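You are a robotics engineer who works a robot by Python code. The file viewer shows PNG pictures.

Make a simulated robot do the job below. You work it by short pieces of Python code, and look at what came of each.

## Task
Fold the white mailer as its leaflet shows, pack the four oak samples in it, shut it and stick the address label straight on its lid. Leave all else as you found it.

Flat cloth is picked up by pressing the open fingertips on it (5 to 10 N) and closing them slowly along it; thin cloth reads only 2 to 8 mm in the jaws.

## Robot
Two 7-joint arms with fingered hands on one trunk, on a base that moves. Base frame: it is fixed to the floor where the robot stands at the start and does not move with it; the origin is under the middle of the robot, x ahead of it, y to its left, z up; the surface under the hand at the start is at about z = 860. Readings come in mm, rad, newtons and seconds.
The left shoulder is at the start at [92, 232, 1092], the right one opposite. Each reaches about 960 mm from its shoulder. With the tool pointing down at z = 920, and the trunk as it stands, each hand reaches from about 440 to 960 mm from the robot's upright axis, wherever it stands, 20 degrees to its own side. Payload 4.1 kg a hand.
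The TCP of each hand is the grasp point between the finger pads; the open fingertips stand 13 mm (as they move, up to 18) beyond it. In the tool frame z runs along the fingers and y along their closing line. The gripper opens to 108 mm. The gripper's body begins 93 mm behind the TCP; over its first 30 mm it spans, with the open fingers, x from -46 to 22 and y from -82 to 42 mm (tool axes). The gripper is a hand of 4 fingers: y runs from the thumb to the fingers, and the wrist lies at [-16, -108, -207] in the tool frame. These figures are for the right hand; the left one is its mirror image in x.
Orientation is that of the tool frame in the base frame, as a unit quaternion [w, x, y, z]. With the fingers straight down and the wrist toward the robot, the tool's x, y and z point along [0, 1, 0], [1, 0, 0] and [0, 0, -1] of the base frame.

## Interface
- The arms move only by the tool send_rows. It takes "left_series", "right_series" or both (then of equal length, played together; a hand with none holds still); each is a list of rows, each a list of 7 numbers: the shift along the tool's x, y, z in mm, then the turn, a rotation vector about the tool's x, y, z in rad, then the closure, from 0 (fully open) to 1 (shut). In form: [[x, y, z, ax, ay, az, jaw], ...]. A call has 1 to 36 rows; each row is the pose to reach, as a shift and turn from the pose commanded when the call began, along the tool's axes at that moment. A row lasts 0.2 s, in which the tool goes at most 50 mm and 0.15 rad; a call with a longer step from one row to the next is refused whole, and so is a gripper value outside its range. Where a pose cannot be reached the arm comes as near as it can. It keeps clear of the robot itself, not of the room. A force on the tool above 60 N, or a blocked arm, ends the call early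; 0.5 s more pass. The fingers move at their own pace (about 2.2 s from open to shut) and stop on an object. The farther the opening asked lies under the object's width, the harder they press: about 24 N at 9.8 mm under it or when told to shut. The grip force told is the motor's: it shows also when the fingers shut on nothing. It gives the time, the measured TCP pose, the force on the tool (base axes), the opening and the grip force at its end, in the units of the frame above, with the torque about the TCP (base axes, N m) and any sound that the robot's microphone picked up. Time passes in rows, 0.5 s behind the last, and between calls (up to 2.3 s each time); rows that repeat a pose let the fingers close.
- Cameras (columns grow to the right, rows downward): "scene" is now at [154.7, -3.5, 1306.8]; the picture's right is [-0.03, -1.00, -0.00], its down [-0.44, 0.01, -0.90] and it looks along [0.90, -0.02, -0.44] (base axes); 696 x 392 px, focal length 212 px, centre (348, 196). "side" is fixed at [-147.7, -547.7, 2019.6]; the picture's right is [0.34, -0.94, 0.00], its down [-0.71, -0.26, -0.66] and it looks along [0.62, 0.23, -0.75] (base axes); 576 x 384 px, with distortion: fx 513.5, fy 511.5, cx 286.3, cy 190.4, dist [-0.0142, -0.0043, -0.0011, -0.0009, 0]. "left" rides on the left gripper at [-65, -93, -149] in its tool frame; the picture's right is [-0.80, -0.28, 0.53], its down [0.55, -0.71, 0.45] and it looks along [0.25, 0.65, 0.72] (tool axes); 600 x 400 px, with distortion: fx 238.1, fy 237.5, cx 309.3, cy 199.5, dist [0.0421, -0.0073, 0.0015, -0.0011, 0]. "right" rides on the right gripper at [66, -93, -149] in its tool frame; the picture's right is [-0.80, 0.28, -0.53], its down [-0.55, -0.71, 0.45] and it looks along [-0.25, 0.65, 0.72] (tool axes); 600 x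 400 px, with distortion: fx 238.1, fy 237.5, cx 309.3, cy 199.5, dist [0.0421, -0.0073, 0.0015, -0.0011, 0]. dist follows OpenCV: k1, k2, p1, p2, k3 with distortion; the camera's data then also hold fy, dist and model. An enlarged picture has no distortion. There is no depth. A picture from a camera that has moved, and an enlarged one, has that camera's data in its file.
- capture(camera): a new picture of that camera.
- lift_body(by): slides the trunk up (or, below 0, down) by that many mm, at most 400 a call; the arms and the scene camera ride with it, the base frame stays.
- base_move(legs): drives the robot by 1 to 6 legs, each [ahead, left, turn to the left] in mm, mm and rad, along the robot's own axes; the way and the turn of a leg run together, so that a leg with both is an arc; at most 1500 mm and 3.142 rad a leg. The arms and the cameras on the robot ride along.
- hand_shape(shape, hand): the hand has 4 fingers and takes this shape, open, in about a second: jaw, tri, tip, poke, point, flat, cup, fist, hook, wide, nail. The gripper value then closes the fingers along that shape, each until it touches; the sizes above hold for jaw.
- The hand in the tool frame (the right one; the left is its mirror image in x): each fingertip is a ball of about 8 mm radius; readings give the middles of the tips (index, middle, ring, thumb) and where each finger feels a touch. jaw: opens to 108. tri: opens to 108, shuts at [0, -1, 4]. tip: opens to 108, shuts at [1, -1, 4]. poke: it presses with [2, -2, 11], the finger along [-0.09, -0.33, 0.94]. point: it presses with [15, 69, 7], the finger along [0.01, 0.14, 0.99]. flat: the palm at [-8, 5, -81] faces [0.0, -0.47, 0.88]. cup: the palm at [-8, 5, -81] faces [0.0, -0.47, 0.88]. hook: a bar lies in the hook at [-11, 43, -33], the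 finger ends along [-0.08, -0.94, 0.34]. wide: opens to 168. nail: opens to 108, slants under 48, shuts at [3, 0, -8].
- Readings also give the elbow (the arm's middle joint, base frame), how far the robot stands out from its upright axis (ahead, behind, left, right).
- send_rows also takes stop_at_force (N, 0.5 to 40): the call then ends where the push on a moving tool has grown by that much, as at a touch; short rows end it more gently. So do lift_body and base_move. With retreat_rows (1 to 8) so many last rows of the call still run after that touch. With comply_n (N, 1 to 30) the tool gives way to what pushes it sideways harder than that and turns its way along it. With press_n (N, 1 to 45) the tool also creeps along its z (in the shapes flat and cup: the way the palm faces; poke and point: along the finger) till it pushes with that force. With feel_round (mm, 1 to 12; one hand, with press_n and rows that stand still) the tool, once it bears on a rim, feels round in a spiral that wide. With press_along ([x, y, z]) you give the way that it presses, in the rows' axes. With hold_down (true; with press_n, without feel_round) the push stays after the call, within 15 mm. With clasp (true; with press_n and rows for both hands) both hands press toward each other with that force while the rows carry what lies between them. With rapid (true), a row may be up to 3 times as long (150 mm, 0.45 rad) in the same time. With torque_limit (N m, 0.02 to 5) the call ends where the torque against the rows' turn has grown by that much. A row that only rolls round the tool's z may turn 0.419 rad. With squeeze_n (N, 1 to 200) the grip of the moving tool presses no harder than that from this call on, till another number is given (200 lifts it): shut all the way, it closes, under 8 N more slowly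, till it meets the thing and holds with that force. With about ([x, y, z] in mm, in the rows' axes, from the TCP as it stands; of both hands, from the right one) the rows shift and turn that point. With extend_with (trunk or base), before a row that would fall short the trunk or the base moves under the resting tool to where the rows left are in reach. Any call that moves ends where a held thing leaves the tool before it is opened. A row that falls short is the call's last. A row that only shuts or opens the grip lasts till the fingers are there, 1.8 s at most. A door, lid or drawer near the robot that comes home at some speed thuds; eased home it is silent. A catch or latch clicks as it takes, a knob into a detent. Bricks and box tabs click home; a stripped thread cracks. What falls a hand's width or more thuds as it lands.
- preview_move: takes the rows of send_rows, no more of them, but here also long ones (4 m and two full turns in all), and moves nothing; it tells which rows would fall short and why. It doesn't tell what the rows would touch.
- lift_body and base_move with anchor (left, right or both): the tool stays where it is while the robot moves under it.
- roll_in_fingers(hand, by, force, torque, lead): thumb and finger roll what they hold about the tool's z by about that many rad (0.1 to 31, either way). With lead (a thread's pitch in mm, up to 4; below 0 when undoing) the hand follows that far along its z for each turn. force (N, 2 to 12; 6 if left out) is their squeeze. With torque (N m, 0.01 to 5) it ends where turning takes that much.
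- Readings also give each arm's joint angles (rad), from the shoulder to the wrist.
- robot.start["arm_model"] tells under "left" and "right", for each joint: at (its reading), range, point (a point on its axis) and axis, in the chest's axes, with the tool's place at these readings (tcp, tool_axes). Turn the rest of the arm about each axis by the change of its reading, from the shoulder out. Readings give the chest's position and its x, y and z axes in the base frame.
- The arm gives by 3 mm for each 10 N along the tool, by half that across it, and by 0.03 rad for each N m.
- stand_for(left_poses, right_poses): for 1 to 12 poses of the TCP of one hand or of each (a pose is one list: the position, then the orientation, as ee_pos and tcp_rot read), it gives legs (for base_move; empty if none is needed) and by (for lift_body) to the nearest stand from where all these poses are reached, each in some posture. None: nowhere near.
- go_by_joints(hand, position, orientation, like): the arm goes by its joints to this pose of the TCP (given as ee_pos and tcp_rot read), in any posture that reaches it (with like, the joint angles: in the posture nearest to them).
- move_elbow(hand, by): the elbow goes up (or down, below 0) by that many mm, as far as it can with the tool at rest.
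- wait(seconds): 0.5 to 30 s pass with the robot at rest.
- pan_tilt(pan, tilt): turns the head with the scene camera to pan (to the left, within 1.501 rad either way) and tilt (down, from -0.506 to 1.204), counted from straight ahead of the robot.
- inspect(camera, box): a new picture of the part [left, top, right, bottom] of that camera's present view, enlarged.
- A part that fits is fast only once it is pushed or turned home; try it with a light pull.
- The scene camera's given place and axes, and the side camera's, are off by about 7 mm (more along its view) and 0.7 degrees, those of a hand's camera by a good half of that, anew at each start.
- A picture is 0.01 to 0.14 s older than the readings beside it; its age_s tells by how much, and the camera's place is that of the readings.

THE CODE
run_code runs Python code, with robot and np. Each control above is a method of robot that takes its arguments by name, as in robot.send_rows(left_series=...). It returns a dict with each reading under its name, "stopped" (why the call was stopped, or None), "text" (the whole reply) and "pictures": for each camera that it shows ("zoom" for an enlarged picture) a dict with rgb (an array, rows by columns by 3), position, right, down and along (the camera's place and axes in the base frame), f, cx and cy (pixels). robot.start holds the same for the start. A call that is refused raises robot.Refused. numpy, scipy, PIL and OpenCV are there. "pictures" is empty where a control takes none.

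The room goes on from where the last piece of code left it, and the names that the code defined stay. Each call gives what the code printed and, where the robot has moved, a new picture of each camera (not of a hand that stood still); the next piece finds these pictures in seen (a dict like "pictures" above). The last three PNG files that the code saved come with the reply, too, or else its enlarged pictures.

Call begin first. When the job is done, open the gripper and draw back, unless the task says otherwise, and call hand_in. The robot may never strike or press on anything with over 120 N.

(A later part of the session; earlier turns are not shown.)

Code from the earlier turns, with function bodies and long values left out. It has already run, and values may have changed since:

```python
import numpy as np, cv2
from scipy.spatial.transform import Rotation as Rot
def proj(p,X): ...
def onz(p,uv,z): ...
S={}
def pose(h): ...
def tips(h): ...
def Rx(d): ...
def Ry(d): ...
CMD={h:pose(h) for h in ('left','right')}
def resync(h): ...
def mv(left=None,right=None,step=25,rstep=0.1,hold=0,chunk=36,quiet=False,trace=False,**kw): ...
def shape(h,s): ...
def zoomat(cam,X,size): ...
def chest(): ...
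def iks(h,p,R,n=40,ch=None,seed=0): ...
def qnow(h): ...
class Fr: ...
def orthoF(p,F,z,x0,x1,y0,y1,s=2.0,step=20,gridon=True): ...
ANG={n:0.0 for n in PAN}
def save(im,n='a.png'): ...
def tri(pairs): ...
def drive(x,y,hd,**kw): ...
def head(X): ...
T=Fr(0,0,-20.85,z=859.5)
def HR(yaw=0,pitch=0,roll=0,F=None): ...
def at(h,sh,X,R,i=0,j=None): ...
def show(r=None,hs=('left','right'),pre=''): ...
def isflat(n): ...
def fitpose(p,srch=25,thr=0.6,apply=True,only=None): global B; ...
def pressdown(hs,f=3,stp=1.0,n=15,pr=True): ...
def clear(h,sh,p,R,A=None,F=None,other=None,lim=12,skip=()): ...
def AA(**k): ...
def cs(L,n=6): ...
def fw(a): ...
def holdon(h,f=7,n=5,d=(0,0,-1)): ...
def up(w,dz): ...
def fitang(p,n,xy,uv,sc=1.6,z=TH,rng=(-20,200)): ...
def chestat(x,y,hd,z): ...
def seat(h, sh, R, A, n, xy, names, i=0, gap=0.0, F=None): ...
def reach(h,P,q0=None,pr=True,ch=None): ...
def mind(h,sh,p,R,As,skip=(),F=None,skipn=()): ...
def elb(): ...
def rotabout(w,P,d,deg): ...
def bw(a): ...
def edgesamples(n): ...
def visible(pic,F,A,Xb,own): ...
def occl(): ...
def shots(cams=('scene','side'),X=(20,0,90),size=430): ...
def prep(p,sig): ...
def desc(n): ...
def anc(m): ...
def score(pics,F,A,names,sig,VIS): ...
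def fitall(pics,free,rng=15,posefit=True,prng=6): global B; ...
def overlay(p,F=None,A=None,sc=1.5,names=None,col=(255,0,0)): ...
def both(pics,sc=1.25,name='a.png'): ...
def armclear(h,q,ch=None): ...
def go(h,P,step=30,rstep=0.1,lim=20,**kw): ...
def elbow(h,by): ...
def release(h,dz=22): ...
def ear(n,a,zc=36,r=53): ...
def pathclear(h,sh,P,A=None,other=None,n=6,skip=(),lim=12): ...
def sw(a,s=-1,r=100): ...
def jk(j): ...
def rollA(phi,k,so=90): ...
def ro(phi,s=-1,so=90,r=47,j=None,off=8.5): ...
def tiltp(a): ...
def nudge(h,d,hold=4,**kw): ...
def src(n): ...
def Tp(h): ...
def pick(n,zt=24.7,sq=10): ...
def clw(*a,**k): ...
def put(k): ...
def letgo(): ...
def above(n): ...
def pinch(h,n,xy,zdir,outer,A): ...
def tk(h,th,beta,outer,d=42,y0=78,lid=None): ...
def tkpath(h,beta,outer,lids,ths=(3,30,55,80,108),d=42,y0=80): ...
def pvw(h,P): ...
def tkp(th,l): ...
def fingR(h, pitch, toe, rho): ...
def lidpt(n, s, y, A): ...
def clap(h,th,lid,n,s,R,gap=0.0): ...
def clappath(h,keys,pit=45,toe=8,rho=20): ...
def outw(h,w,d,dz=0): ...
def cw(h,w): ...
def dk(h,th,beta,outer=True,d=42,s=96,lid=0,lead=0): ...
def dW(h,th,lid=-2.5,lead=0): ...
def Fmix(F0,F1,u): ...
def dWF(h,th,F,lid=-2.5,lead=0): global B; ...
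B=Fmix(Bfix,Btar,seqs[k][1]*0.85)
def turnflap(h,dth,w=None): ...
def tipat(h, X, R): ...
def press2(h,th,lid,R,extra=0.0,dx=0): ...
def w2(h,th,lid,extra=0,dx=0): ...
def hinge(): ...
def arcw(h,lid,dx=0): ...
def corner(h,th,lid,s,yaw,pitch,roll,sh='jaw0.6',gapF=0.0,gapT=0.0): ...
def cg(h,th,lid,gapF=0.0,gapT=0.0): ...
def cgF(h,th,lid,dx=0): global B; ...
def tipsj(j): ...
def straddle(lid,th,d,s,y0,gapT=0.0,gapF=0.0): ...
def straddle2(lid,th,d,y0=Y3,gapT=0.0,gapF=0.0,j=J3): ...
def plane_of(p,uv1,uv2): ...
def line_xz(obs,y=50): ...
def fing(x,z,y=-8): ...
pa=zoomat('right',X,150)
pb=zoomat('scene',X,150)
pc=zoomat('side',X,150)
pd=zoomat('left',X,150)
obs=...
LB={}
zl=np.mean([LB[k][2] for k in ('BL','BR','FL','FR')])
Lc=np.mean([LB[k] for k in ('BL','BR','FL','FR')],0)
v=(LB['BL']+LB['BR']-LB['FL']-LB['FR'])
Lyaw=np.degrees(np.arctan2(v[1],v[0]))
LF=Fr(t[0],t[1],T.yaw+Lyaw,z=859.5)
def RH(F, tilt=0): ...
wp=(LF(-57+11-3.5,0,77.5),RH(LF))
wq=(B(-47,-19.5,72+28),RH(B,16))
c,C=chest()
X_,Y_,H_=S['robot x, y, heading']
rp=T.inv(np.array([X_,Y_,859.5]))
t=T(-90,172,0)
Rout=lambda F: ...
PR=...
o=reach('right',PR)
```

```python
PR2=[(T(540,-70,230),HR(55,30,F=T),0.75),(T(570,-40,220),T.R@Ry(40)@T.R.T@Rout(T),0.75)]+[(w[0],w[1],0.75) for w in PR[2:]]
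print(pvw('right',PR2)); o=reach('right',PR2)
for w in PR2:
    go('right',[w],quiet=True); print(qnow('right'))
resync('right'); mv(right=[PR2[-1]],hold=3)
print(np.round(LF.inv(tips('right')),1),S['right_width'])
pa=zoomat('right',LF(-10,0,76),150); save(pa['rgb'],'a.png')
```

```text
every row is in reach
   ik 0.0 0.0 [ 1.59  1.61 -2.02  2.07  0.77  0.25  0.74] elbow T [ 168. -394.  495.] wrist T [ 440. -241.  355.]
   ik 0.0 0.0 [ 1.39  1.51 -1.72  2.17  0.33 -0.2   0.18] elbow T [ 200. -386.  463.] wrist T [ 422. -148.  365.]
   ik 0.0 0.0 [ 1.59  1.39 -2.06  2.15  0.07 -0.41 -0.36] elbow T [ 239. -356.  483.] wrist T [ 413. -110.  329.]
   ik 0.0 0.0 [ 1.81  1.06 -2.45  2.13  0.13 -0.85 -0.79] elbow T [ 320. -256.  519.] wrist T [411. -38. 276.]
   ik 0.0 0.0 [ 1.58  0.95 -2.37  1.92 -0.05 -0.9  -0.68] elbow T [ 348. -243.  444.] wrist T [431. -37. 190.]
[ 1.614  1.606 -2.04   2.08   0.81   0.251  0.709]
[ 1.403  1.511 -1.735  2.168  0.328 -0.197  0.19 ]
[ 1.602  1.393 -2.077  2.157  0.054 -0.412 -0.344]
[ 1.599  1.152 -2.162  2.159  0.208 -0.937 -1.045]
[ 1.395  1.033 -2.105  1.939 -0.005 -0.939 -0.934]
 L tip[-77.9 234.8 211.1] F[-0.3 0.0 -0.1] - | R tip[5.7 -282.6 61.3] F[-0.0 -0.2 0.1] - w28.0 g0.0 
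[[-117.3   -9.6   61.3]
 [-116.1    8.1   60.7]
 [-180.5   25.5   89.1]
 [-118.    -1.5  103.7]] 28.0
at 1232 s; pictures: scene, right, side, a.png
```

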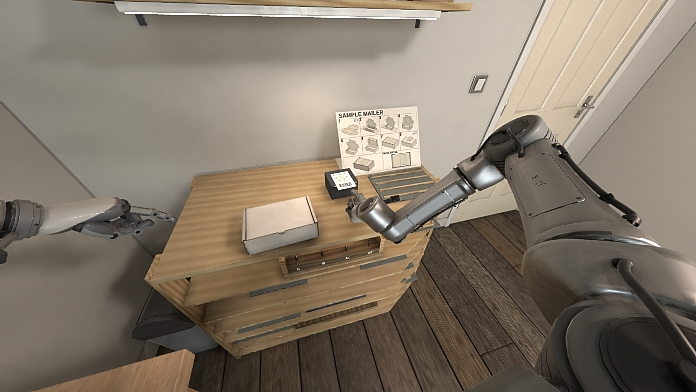

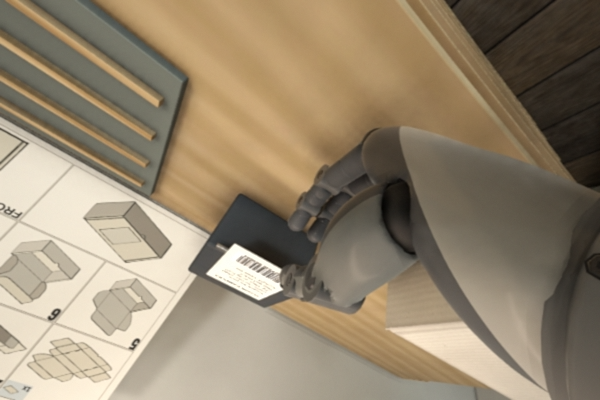

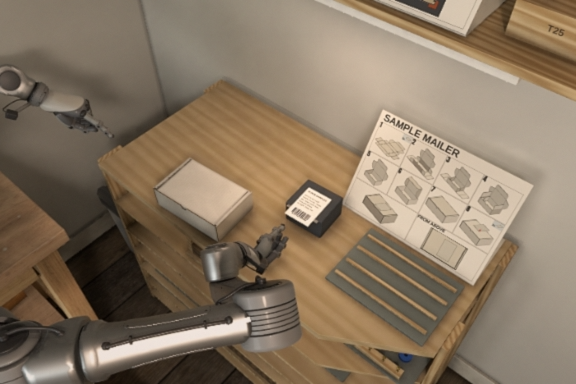

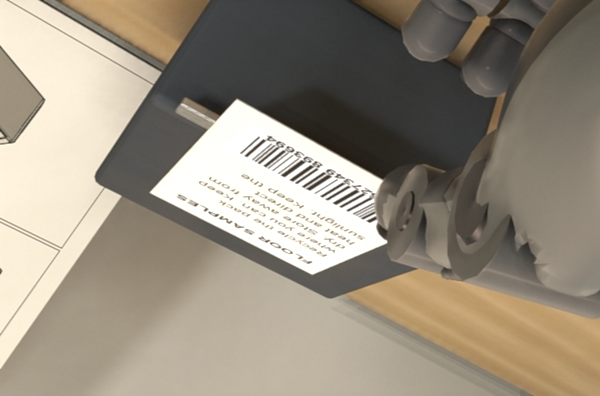

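```python
from scipy.optimize import least_squares
LW,LH=75.8,113.7
CN={'FR':(-LH/2,-LW/2),'FL':(-LH/2,LW/2),'BR':(LH/2,-LW/2),'BL':(LH/2,LW/2)}
def fitT(p,ob):
    f=lambda x:np.concatenate([proj(p,LF(CN[k][0]+x[0],CN[k][1]+x[1],76+x[2]))[0]-u for k,u in ob.items()])
    s=least_squares(f,np.zeros(3)); return np.round(s.x,1),np.round(s.fun,1)
print(fitT(pa,{'FR':(237,98),'BR':(149,192),'BL':(313,275)}))
mv(right=[(LF(-85,0,78),RH(LF),0.75)],step=8,hold=3)
print(np.round(LF.inv(tips('right')),1))
pa=zoomat('right',LF(-25,0,76),130); head(LF(-50,0,76)); pb=zoomat('scene',LF(-50,0,76),130); pd=zoomat('left',LF(-50,0,76),130)
save(pa['rgb'],'a.png'); save(np.hstack([pb['rgb'][:390],pd['rgb'][:390]]),'b.png')
```

```text
(array([-3. , -2.7,  0.8]), array([ 0.6,  0.3, -0.7, -0. , -0. , -0.4]))
 L tip[-78.1 234.7 211.2] F[0.1 0.0 -0.0] - | R tip[40.7 -284.6 57.3] F[0.5 -0.0 -0.1] - w28.0 g0.1 
[[ -82.2  -11.    57.3]
 [ -81.1    6.7   56.6]
 [-145.4   24.2   85.1]
 [ -82.9   -2.8   99.7]]
at 1235 s; pictures: scene, right, side, a.png, b.png
```

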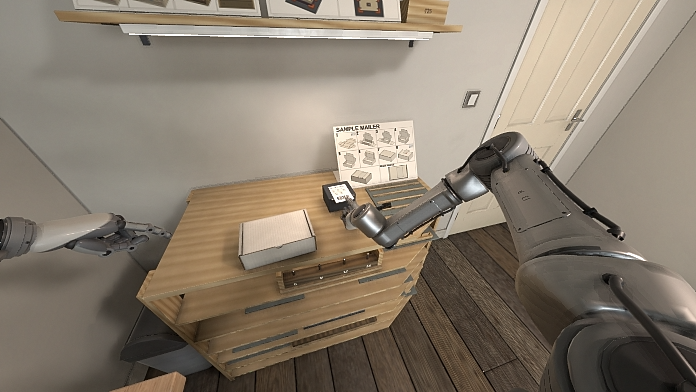

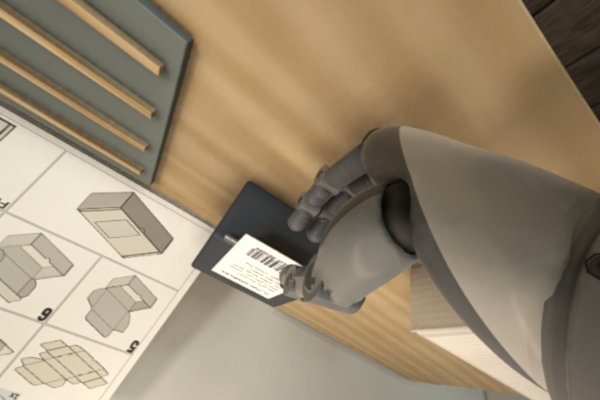

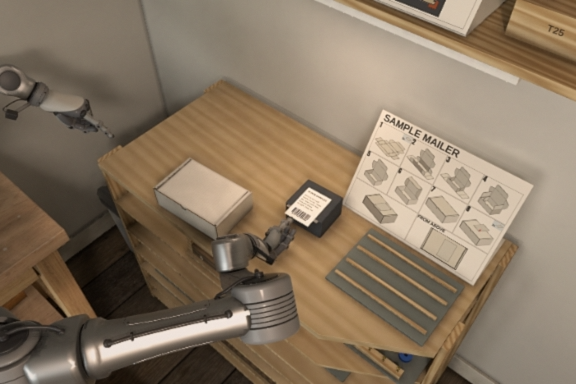

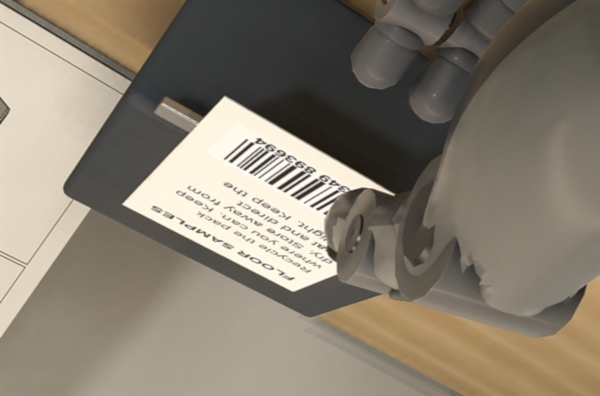

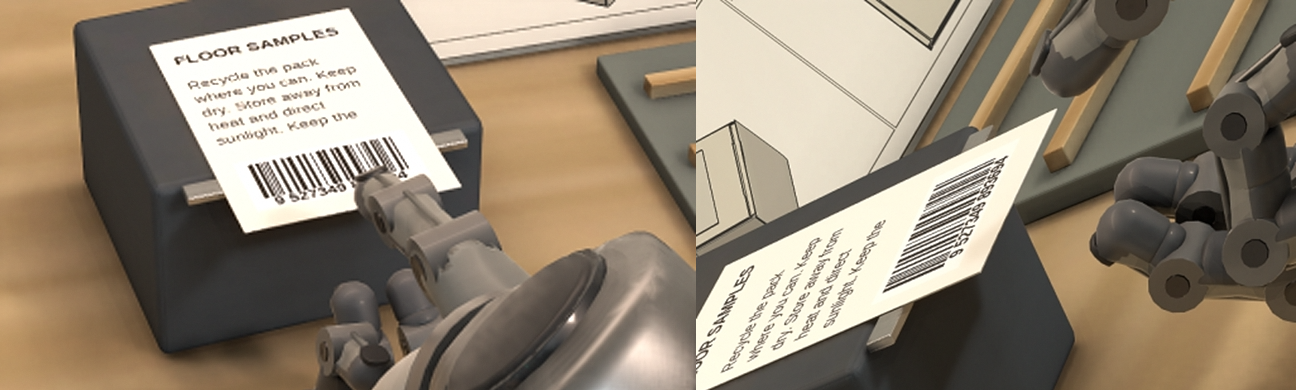

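```python
o1=fitT(pa,{'FR':(224,96),'BR':(122,204),'BL':(293,291)}); print(o1)
dx,dy,dz=o1[0]
wg=(LF(-LH/2+dx+7.0,dy,76+dz),RH(LF))
resync('right')
r=mv(right=[(wg[0],wg[1],0.75)],step=4,hold=3,stop_at_force=3)
print(np.round(LF.inv(tips('right')),1))
mv(right=[(wg[0],wg[1],0.9)],hold=3,squeeze_n=10)
print(np.round(LF.inv(tips('right')),1),np.round(LF.inv(pose('right')[0]),1))
pa=zoomat('right',LF(-45,0,76),80); pd=zoomat('left',LF(-45,0,76),80)
save(np.hstack([pa['rgb'][:390],pd['rgb'][:390]]),'b.png')
```

```text
(array([-0.7, -1.1, -1.1]), array([ 1.2,  0.3, -1. , -0.3, -0.8, -0.1]))
 L tip[-78.0 234.7 211.2] F[0.1 0.2 0.1] - | R tip[76.4 -282.3 55.4] F[0.3 -0.1 0.2] - w28.0 g0.1 
[[ -46.6   -8.    55.4]
 [ -45.5    9.7   54.6]
 [-110.2   26.9   82.6]
 [ -47.6    0.3   97.7]]
 L tip[-78.0 234.7 211.2] F[-0.1 -0.0 -0.2] - | R tip[77.4 -282.4 62.8] F[0.2 0.1 -0.1] - w9.7 g0.2 
[[ -45.7   -8.1   62.8]
 [ -45.4    9.2   63. ]
 [-110.1   27.    82.6]
 [ -47.     0.    89.8]] [-49.9   0.3  75.9]
at 1239 s; pictures: scene, right, side, b.png
```

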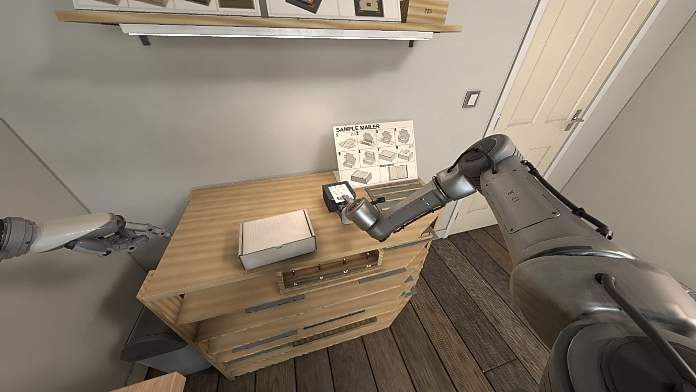

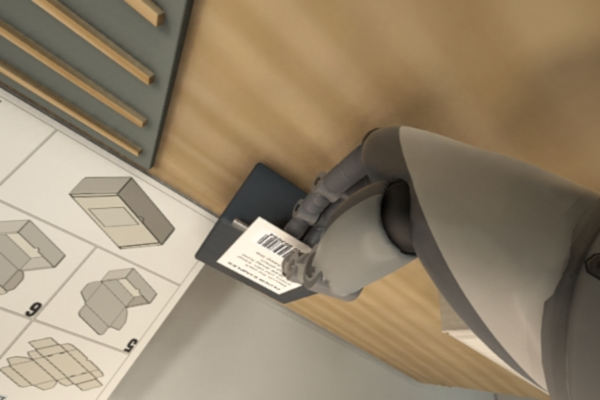

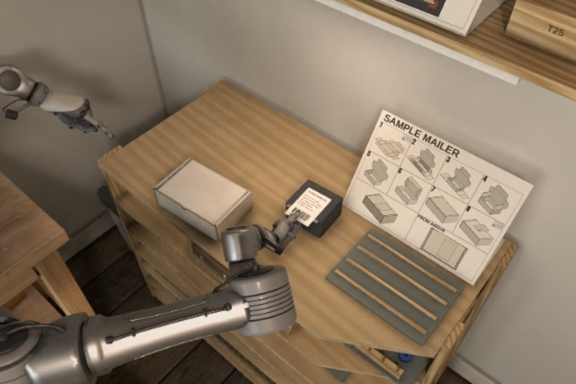

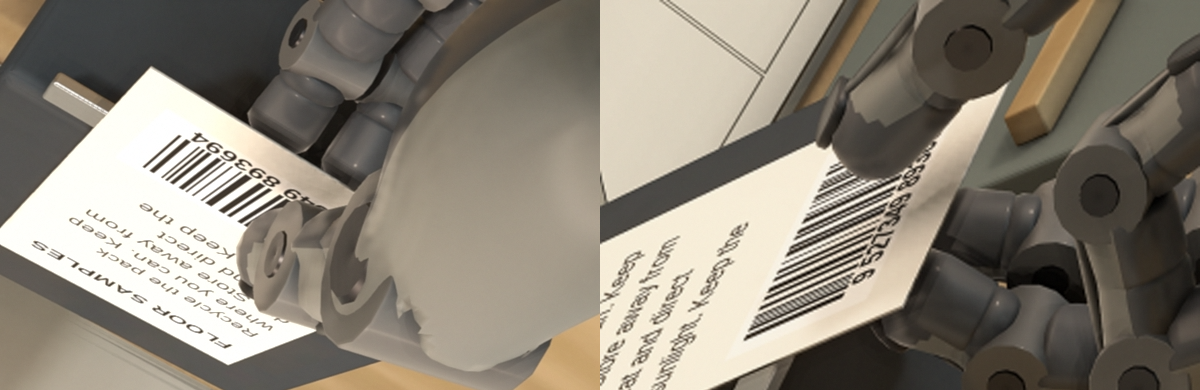

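```python
mv(right=[(wg[0],wg[1],1.0)],hold=4,squeeze_n=10)
print(np.round(LF.inv(tips('right')),1),np.round(LF.inv(pose('right')[0]),1))
pa=zoomat('right',LF(-15,0,76),130); pd=zoomat('left',LF(-15,0,76),130)
save(np.hstack([pa['rgb'][:390],pd['rgb'][:390]]),'a.png')
r=mv(right=[(wg[0]+LF.R@[-12,0,2],wg[1],1.0)],step=2,hold=2,stop_at_force=7)
pa=zoomat('right',LF(-25,0,76),130); pd=zoomat('left',LF(-15,0,76),130)
save(np.hstack([pa['rgb'][:390],pd['rgb'][:390]]),'b.png')
```

```text
L tip[-78.0 234.7 211.2] F[0.1 -0.1 -0.1] - | R tip[77.0 -282.7 71.0] F[0.0 0.2 -0.1] [[8.3, 0.2, 4.5], [-9.2, 0.4, 2.8], -, [1.1, -1.5, 2.8]] w0.0 g9.9 
[[ -46.    -8.4   71. ]
 [ -46.3    9.2   71.1]
 [-119.3   27.5   81.7]
 [ -47.2   -0.5   83.2]] [-49.9   0.3  75.9]
 L tip[-78.0 234.7 211.2] F[-0.1 0.1 0.1] - | R tip[64.4 -283.0 73.2] F[0.3 0.4 0.1] [[9.1, -1.7, 3.9], [-8.5, 0.2, 3.0], -, [0.9, -0.6, 2.7]] w0.0 g10.0
at 1243 s; pictures: scene, right, side, a.png, b.png
```

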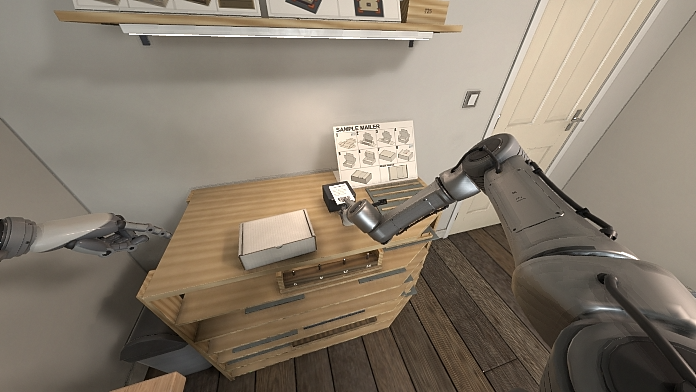

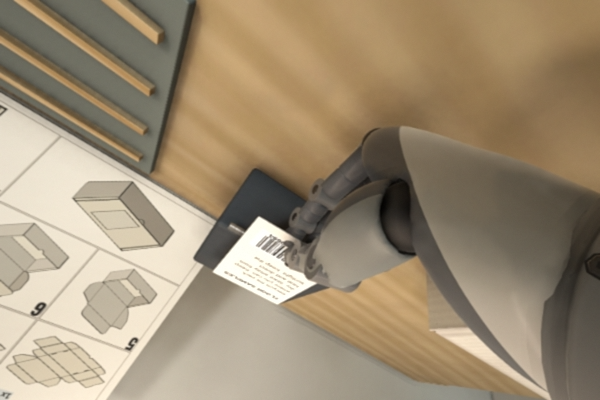

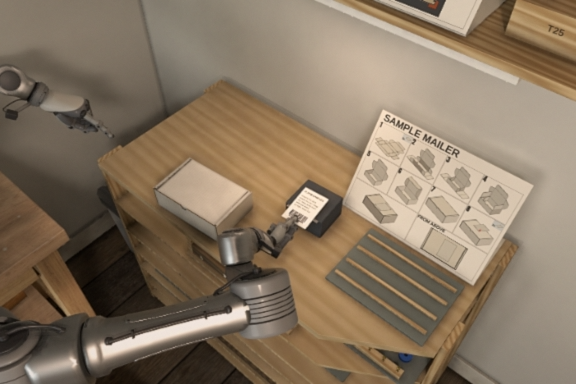

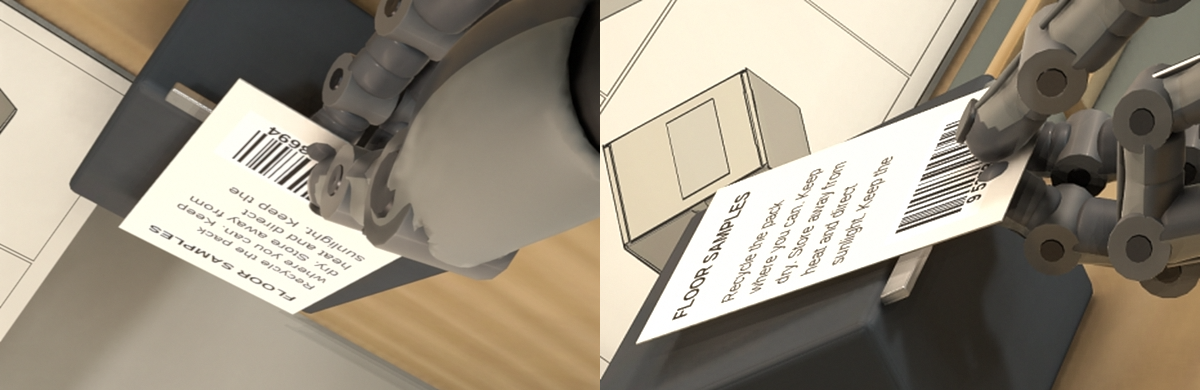

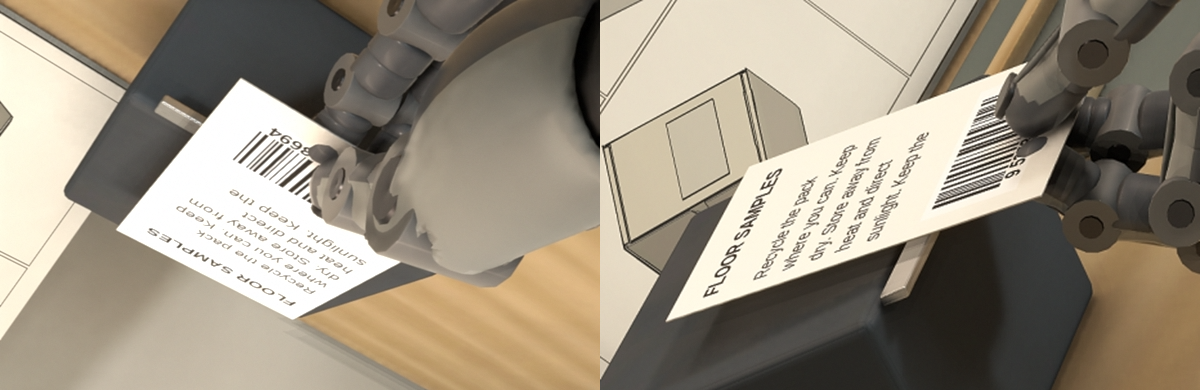

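```python
PC=[(wg[0]+LF.R@[-40,0,25],wg[1],1.0),(wg[0]+LF.R@[-90,0,90],RH(LF,8),1.0),(B(-55,-19.5,165),RH(B,26),1.0)]
print(pvw('right',PC+[(B(-47,-19.5,110),RH(B,27),1.0)])); o=reach('right',PC+[(B(-47,-19.5,110),RH(B,27),1.0)])
go('right',PC,step=15,rstep=0.05,hold=2)
go('left',[at('left','point',B(30,130,150),fingR('left',62,65,68),j=0)],quiet=True)
head(B(0,0,100))
X=B(-5,-19.5,140)
pa=zoomat('right',X,140); pb=zoomat('scene',X,170); pc=zoomat('side',X,170); pd=zoomat('left',X,170)
save(np.hstack([pa['rgb'][:384],pb['rgb'][:384]]),'a.png'); save(np.hstack([pc['rgb'][:384],pd['rgb'][:384]]),'b.png')
print([p['rgb'].shape for p in (pa,pb,pc,pd)])
```

```text
every row is in reach
   ik 0.0 0.0 [ 1.42  1.03 -2.08  1.87  0.06 -0.86 -0.98] elbow T [ 331. -274.  410.] wrist T [460. -36. 208.]
   ik 0.0 0.0 [ 1.65  1.16 -2.16  2.14  0.35 -0.88 -1.13] elbow T [ 303. -293.  489.] wrist T [427. -38. 301.]
   ik 0.0 0.0 [ 1.9   0.59 -1.98  2.03  1.13 -0.98 -1.15] elbow T [375. -73. 538.] wrist T [418. 213. 353.]
   ik 0.0 0.0 [ 1.81  0.54 -2.02  1.96  1.05 -0.95 -1.13] elbow T [388. -65. 497.] wrist T [429. 214. 300.]
 L tip[-78.0 235.0 211.2] F[-0.1 -0.2 -0.1] - | R tip[-53.2 -26.4 159.4] F[0.3 -0.1 0.1] [[9.6, -0.4, 4.3], [-10.3, -0.2, 4.6], -, [1.1, -1.3, 3.0]] w0.0 g9.9 
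[(396, 600, 3), (392, 696, 3), (384, 576, 3), (396, 600, 3)]
at 1253 s; pictures: scene, right, left, side, a.png, b.png
```

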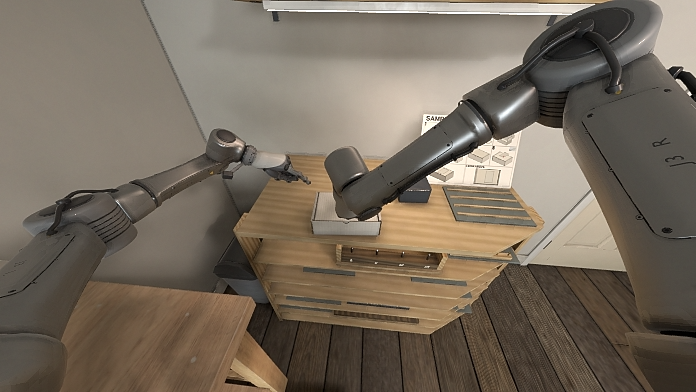

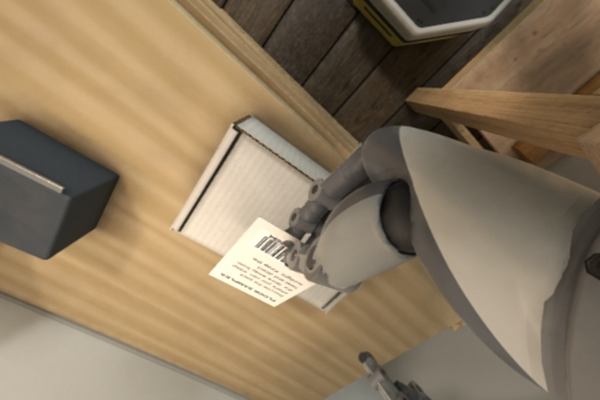

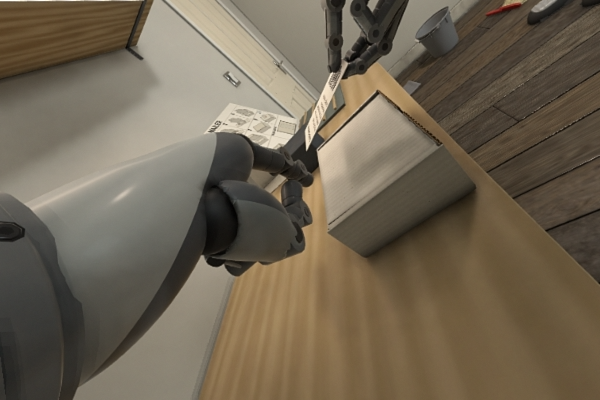

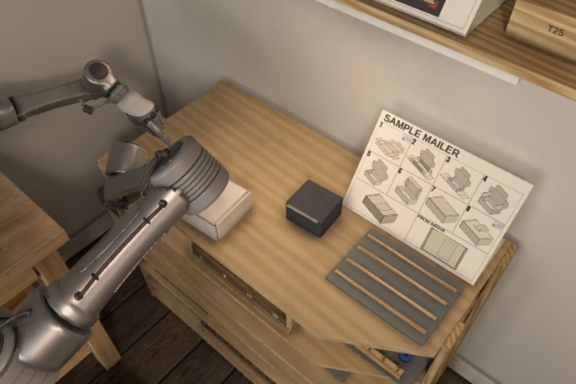

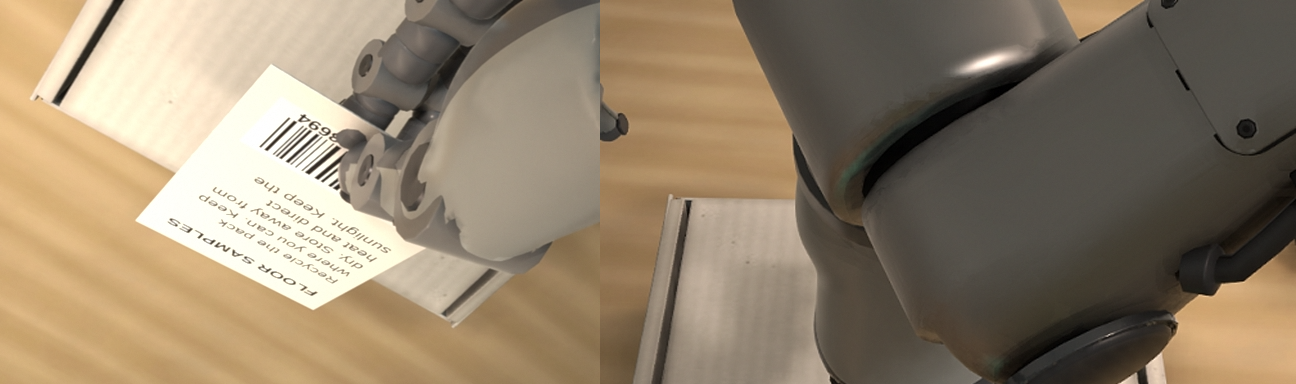

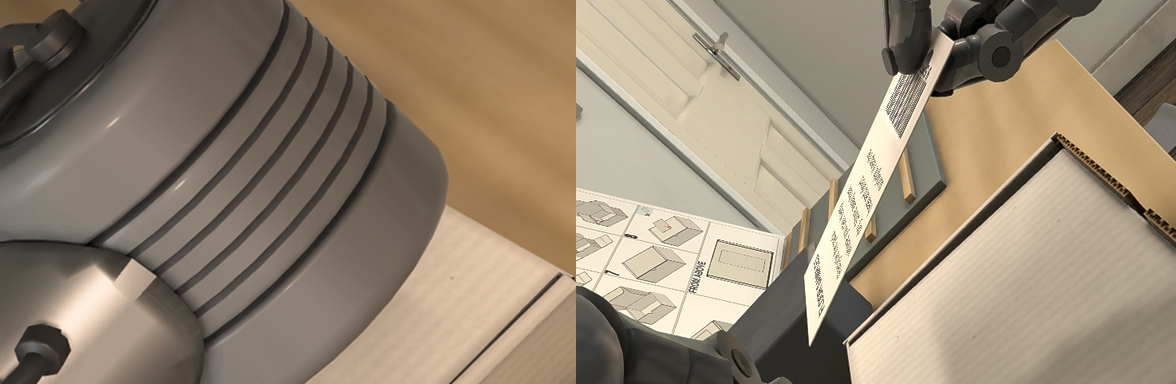

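```python
def labfit(obs,edges=(),x0=None):
    def mk(x): return x[:3],Rot.from_euler('ZYX',x[3:],degrees=True).as_matrix()
    def pt(x,k):
        c,R=mk(x); return B(c+R@np.array([CN[k][0],CN[k][1],0]))
    def f(x):
        r=[]
        for p,k,u in obs: r+=list(proj(p,pt(x,k))[0]-u)
        for p,k1,k2,u in edges:
            a,b=proj(p,pt(x,k1))[0],proj(p,pt(x,k2))[0]; d=(b-a)/np.linalg.norm(b-a); r.append(d[0]*(u[1]-a[1])-d[1]*(u[0]-a[0]))
        return np.array(r)
    s=least_squares(f,np.array([0,-19.5,140,0,20,0.]) if x0 is None else x0)
    print('centre',np.round(s.x[:3],1),'yaw,tilt,roll',np.round(s.x[3:],1),'res',np.round(s.fun,1),{k:np.round(B.inv(pt(s.x,k)),1).tolist() for k in CN}); return s.x
pics=shots(('left','right')); Bold=B; fitall(pics,[],prng=3); both(pics,name='a.png')
oR=[(pa,'FR',(271.5,64.5)),(pa,'BR',(135.5,220)),(pa,'BL',(315.5,309))]; eR=[(pa,'BL','FL',(420,252.5)),(pa,'FR','FL',(385,133))]
oL=[(pd,'BL',(233.5,347)),(pd,'BR',(229,275)),(pd,'FL',(378,41)),(pd,'FR',(364,31))]
x1=labfit(oR,eR); x2=labfit(oL); x3=labfit(oR+oL,eR)
print(np.round(B.inv(pose('right')[0]),1))
```

```text
pose [0.7 -1.5 -0.7] {}
centre [ -9.3 -18.4 150. ] yaw,tilt,roll [ 1.  19.1 -0.5] res [-0.2  0.1  0.2  0.1 -0.4 -0.2 -0.3  0.4] {'FR': [-62.3, -57.2, 168.9], 'FL': [-63.8, 18.6, 168.2], 'BR': [45.1, -55.4, 131.7], 'BL': [43.7, 20.4, 131.1]}
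centre [ -7.  -19.4 144.5] yaw,tilt,roll [ 1.2 17.   4. ] res [-4.6 -4.2  5.3  5.2  3.9  3.  -4.7 -3.9] {'FR': [-61.3, -58.4, 158.6], 'FL': [-61.4, 17.2, 163.6], 'BR': [47.4, -56.1, 125.4], 'BL': [47.3, 19.5, 130.5]}
centre [ -6.2 -17.4 145.8] yaw,tilt,roll [ 1.3 17.8  1.8] res [  2.2  -5.2   4.2  -1.5  -2.4   3.4  -3.1  -0.2   0.9   5.7   2.    3.8 -12.8  -7.    1.6   2.4] {'FR': [-59.8, -56.5, 162.1], 'FL': [-60.8, 19.2, 164.4], 'BR': [48.4, -54.0, 127.3], 'BL': [47.4, 21.7, 129.6]}
[-55.1 -17.  165.4]
at 1253 s; pictures: a.png
```

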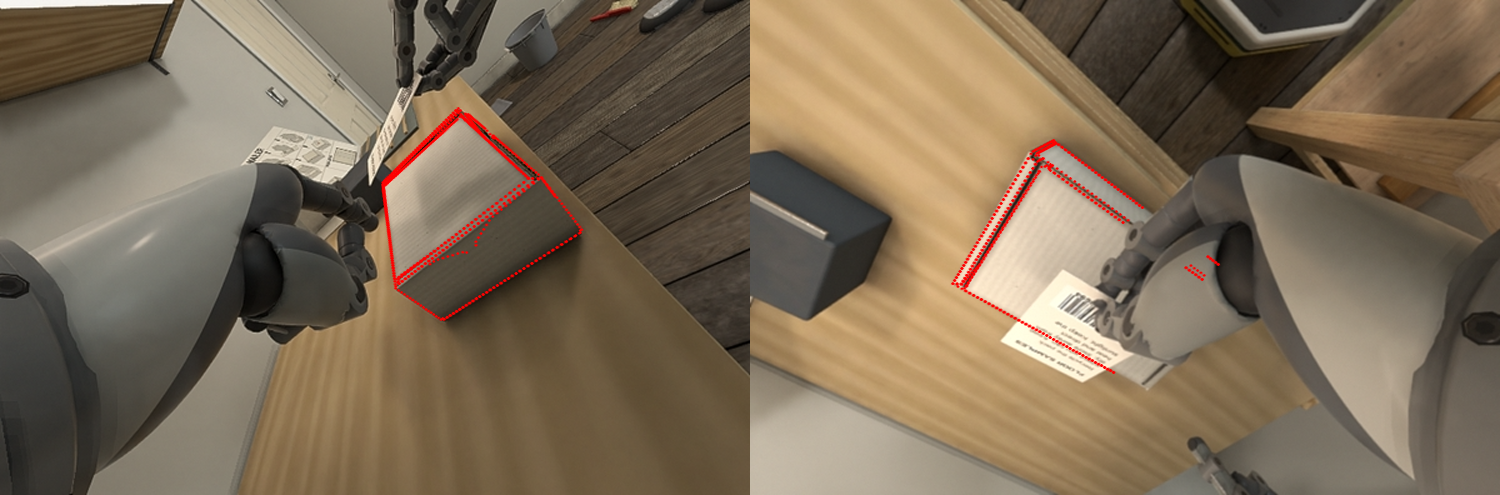

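```python
ANG['lid']=92.0
far=np.array([44.7,-17.6,131.0]); resync('right')
def labtarget(zfar,far,yaw,roll=0.0,w=None):
    w=w or CMD['right']; o=rotabout((w[0],w[1]),B(far),[0,0,1],-yaw); o=rotabout(o,B(far),B.R[:,0],-roll)
    return (o[0]+B.R@(np.array([56.7,-19.5,zfar])-far),o[1],1.0)
wf=labtarget(72.5,far,1.0); w6=labtarget(79,far,1.0)
print(np.round(B.inv(wf[0]),1),cs(clear('right','jaw1',wf[0],wf[1],lim=20),6),'|',cs(clear('right','jaw0.9',wf[0],wf[1],lim=20),6))
RL=fingR('left',65,80,70); wl=at('left','point',B(40,-19.5,88),RL,j=0)
print(cs(clear('left','point',wl[0],wl[1],other=('right','jaw1',wf[0],wf[1]),lim=40),6), pvw('left',[up(wl,40),wl]))
go('right',[up(w6,25),w6],step=6,hold=3)
go('left',[at('left','point',B(45,70,135),RL,j=0)],quiet=True)
X=B(5,-19.5,85)
pa=zoomat('right',X,150); pd=zoomat('left',X,170)
save(np.hstack([pa['rgb'][:396],pd['rgb'][:396]]),'a.png')
```

```text
[-43.  -17.1 106.9] f1/front:11.5 f2/front:14.6 f1/lid:14.7 f1/tuck:15.7 tip1/lid:16.6 tip1/front:17.7 | f1/front:9.1 f1/lid:11.7 f2/front:11.7 tip1/lid:12.8 f1/tuck:13.0 tip1/front:13.1
tip0/lid:7.9 th/lid:17.4 f0/lid:17.5 tip3/lid:18.4 th/back:25.5 tip3/back:26.5 every row is in reach
 L tip[30.7 132.5 149.4] F[0.1 -0.1 -0.1] - | R tip[-43.6 -25.5 107.9] F[0.2 0.2 0.1] [[9.0, -1.3, 3.3], [-9.9, -1.9, 3.2], -, [0.5, -1.0, 2.5]] w0.0 g10.0
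at 1258 s; pictures: scene, right, left, side, a.png
```

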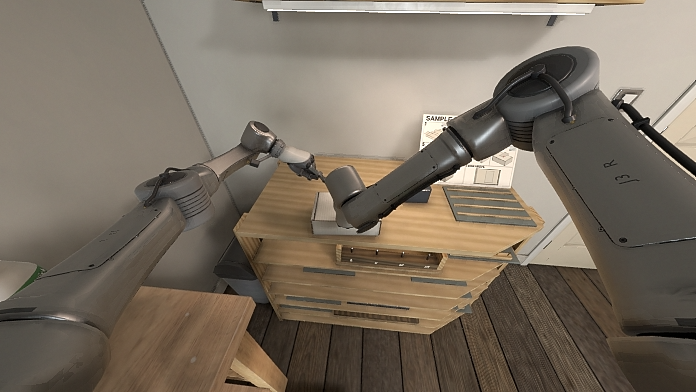

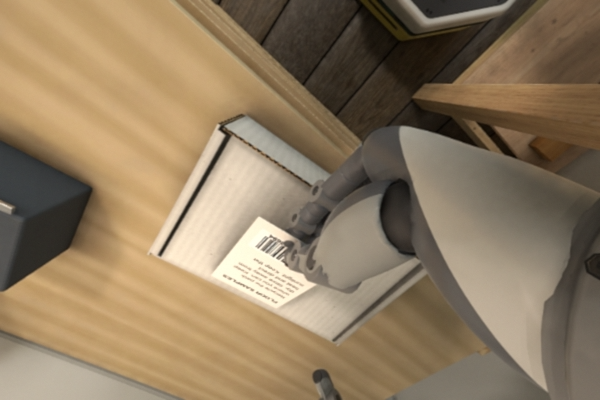

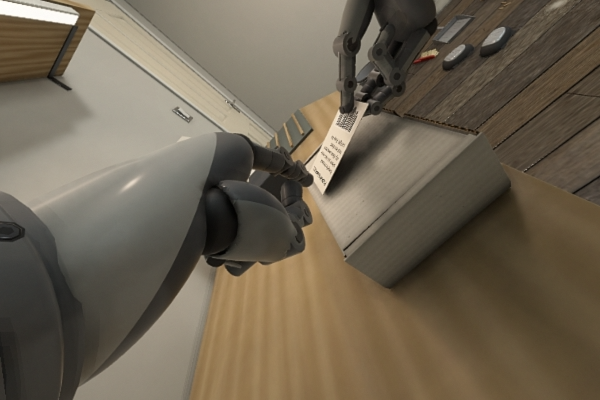

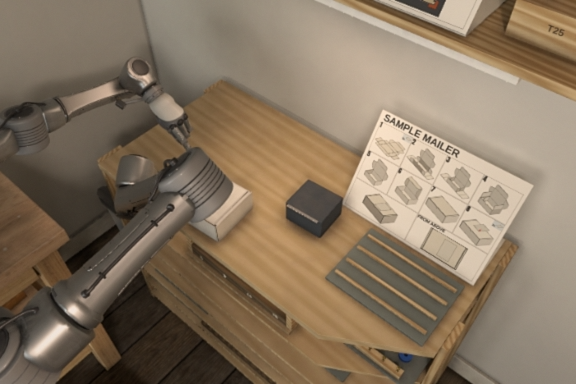

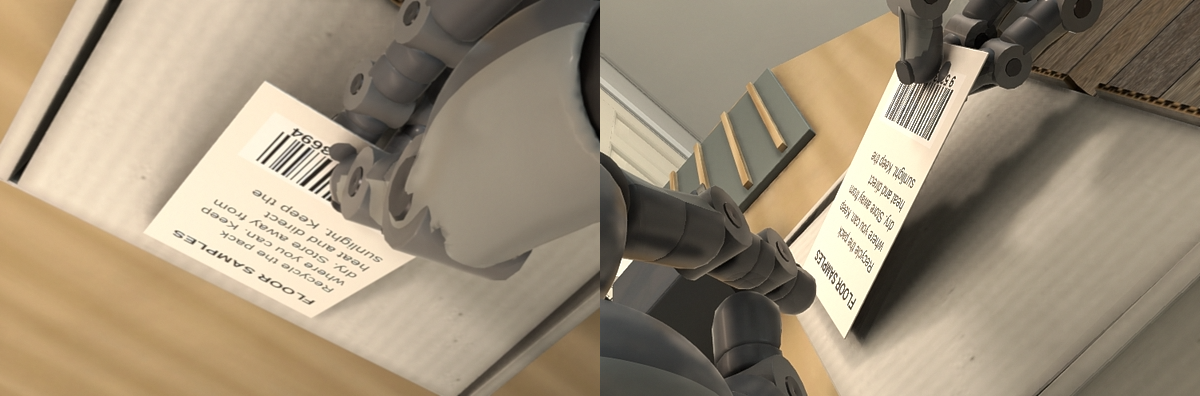

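```python
oR=[(pa,'FR',(264.5,80.5)),(pa,'BR',(144,232.5)),(pa,'BL',(310.5,318))]; eR=[(pa,'BL','FL',(414,256)),(pa,'FR','FL',(365,139))]
x1=labfit(oR,eR,x0=np.array([0,-19.5,97,0,19,0.]))
oL=[(pd,'BL',(245,337.5)),(pd,'FL',(387,52)),(pd,'FR',(302,38))]
x2=labfit(oL,[(pd,'BR','FR',(213,252))],x0=np.array([0,-19.5,97,0,19,0.]))
for nm,uv,z in (('back edge',[(10,182),(440,394)],73),('right lid edge',[(17,182),(123,0)],71.5),('label far',[(144,232.5),(310.5,318)],79)):
    Q=B.inv(onz(pa,np.array(uv,float),859.5+z)); d=Q[1]-Q[0]; print(nm,np.round(Q,1).tolist(),round(np.degrees(np.arctan2(d[1],d[0])),2))
p2=zoomat('right',B(20,0,73),260); save(orthoF(p2,B,73,-90,90,-130,130,s=3,step=20),'a.png')
```

```text
centre [  4.6 -19.3  97.2] yaw,tilt,roll [ 1.3 18.   1.1] res [ 0.4 -0.6 -0.3  0.2  0.4 -0.1  0.2 -0.9] {'FR': [-48.8, -58.4, 114.1], 'FL': [-50.1, 17.4, 115.5], 'BR': [59.2, -55.9, 78.8], 'BL': [58.0, 19.8, 80.3]}
centre [  7.2 -22.2  96.6] yaw,tilt,roll [ 2.7 19.   0.6] res [ 2.   1.  -1.9 -0.6  2.7  0.8  3. ] {'FR': [-44.8, -62.6, 114.8], 'FL': [-48.1, 13.1, 115.6], 'BR': [62.6, -57.5, 77.7], 'BL': [59.2, 18.3, 78.5]}
back edge [[73.5, -107.4, 73.0], [72.1, 98.8, 73.0]] 90.38
right lid edge [[73.5, -105.4, 71.5], [-20.3, -105.6, 71.5]] -179.91
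label far [[58.9, -55.9, 79.0], [59.6, 20.4, 79.0]] 89.53
at 1258 s; pictures: a.png
```

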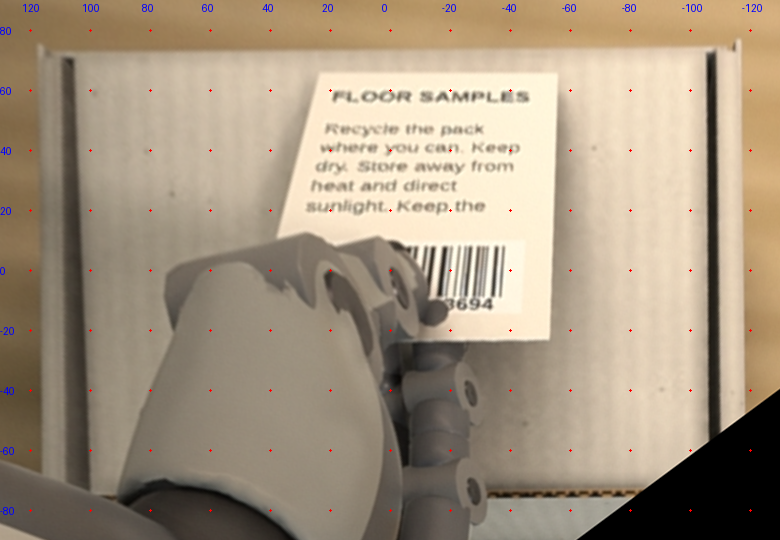

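```python
w=CMD['right']; far=np.array([58.6,-18.1,79.5])
o=rotabout((w[0],w[1]),B(far),[0,0,1],-1.0); o=rotabout(o,B(far),B.R[:,0],-0.7)
wA=(o[0]+B.R@[-2.6,-1.3,-3],o[1],1.0); wB=(o[0]+B.R@[-2.8,-1.3,-7],o[1],1.0); wC=(o[0]+B.R@[-3.8,-1.3,-10.5],o[1],1.0)
print(cs(clear('right','jaw0.9',wC[0],wC[1],lim=20),4))
mv(right=[wA],step=1.5,hold=3,quiet=True)
mv(right=[wB,wC],step=1,hold=3,stop_at_force=3)
X=B(5,-19.5,85)
pa=zoomat('right',X,150); pd=zoomat('left',X,170)
save(np.hstack([pa['rgb'][:396],pd['rgb'][:396]]),'a.png')
p2=zoomat('right',B(20,0,73),260); save(orthoF(p2,B,73,-90,90,-130,130,s=3,step=20),'b.png')
```

```text
f1/front:6.0 f2/front:7.7 f1/lid:8.2 tip1/front:8.3
 L tip[46.4 71.3 135.2] F[0.3 0.1 -0.1] - | R tip[-45.7 -25.0 97.4] F[-0.1 0.1 0.2] [[9.0, -1.5, 4.2], [-9.2, -0.6, 3.2], -, [0.1, -0.2, 4.5]] w0.0 g10.2
at 1262 s; pictures: scene, right, side, a.png, b.png
```

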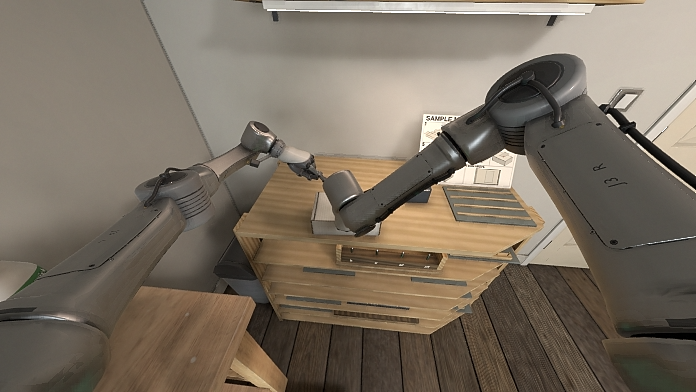

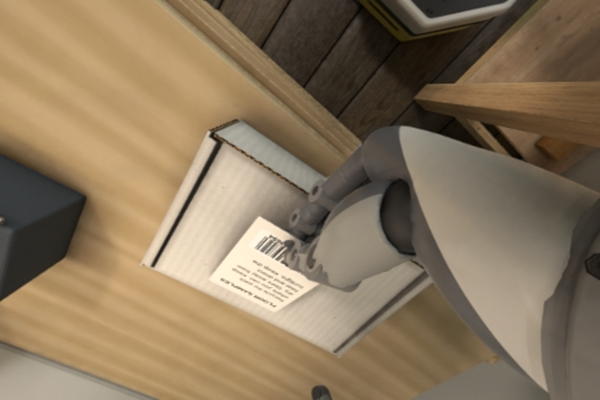

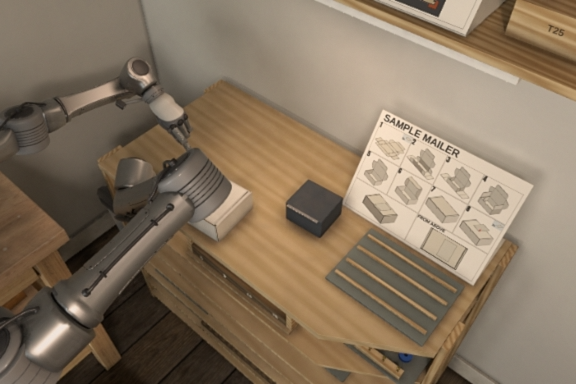

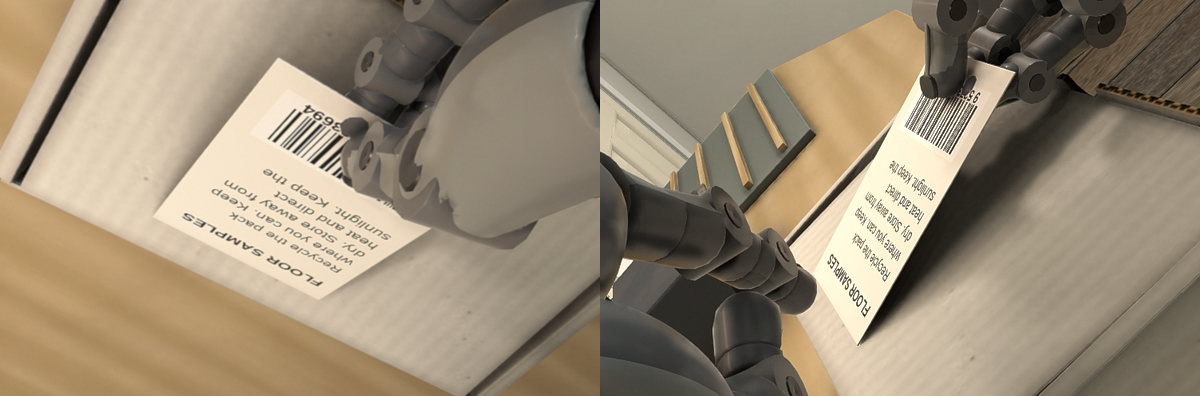

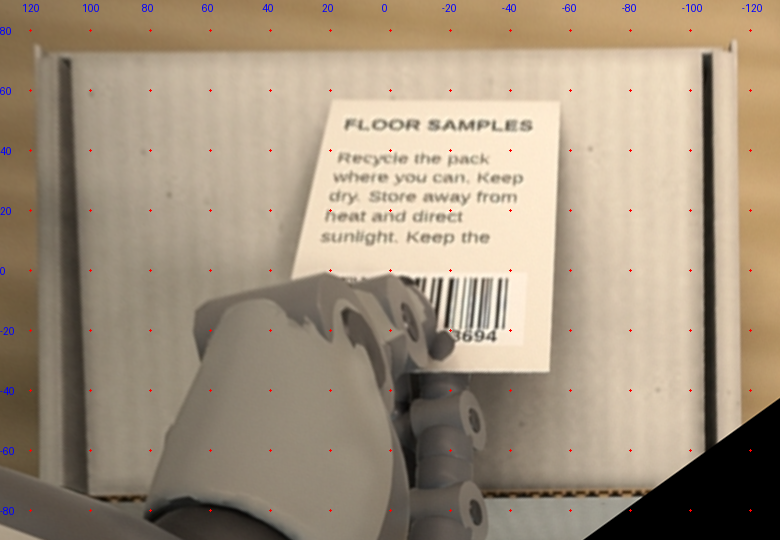

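```python
w=CMD['right']; o=rotabout((w[0],w[1]),B(56.5,-18.5,72.5),[0,0,1],0.7)
mv(right=[(o[0],o[1],1.0)],hold=3,quiet=True)
resync('left')
def ltip(x,y,z,R=None): 
    R=RL if R is None else R
    return (B(x,y,z)-R@np.array(S['left_fingertips'][0]),R,0.0)
mv(left=[ltip(42,-17,112),ltip(41,-18.5,94)],step=8,hold=2,stop_at_force=3)
holdon('left',f=2.5,n=8)
X=B(5,-19.5,85)
pa=zoomat('right',X,150); pd=zoomat('left',X,170)
save(np.hstack([pa['rgb'][:396],pd['rgb'][:396]]),'a.png')
p2=zoomat('right',B(20,0,73),260); save(orthoF(p2,B,73,-90,90,-130,130,s=3,step=20),'b.png')
```

```text
L tip[42.4 -19.4 93.2] F[-0.1 -0.1 -0.1] - | R tip[-44.6 -26.4 96.9] F[0.1 0.0 0.1] [[8.2, -1.8, 4.2], [-9.6, -1.0, 3.3], -, [0.1, -0.7, 4.6]] w0.0 g10.5 
hold L tip[40.4 -19.8 84.3] F[0.4 -0.0 0.0] [[-17.2, 67.2, 6.7], -, -, -] | R tip[-44.7 -26.4 96.9] F[0.1 -0.1 -0.1] [[9.2, -0.3, 4.1], [-9.7, -0.9, 3.1], -, [0.2, -0.7, 3.9]] w0.0 g9.5 left_still pressing with: 2.5
at 1272 s; pictures: scene, left, side, a.png, b.png
```

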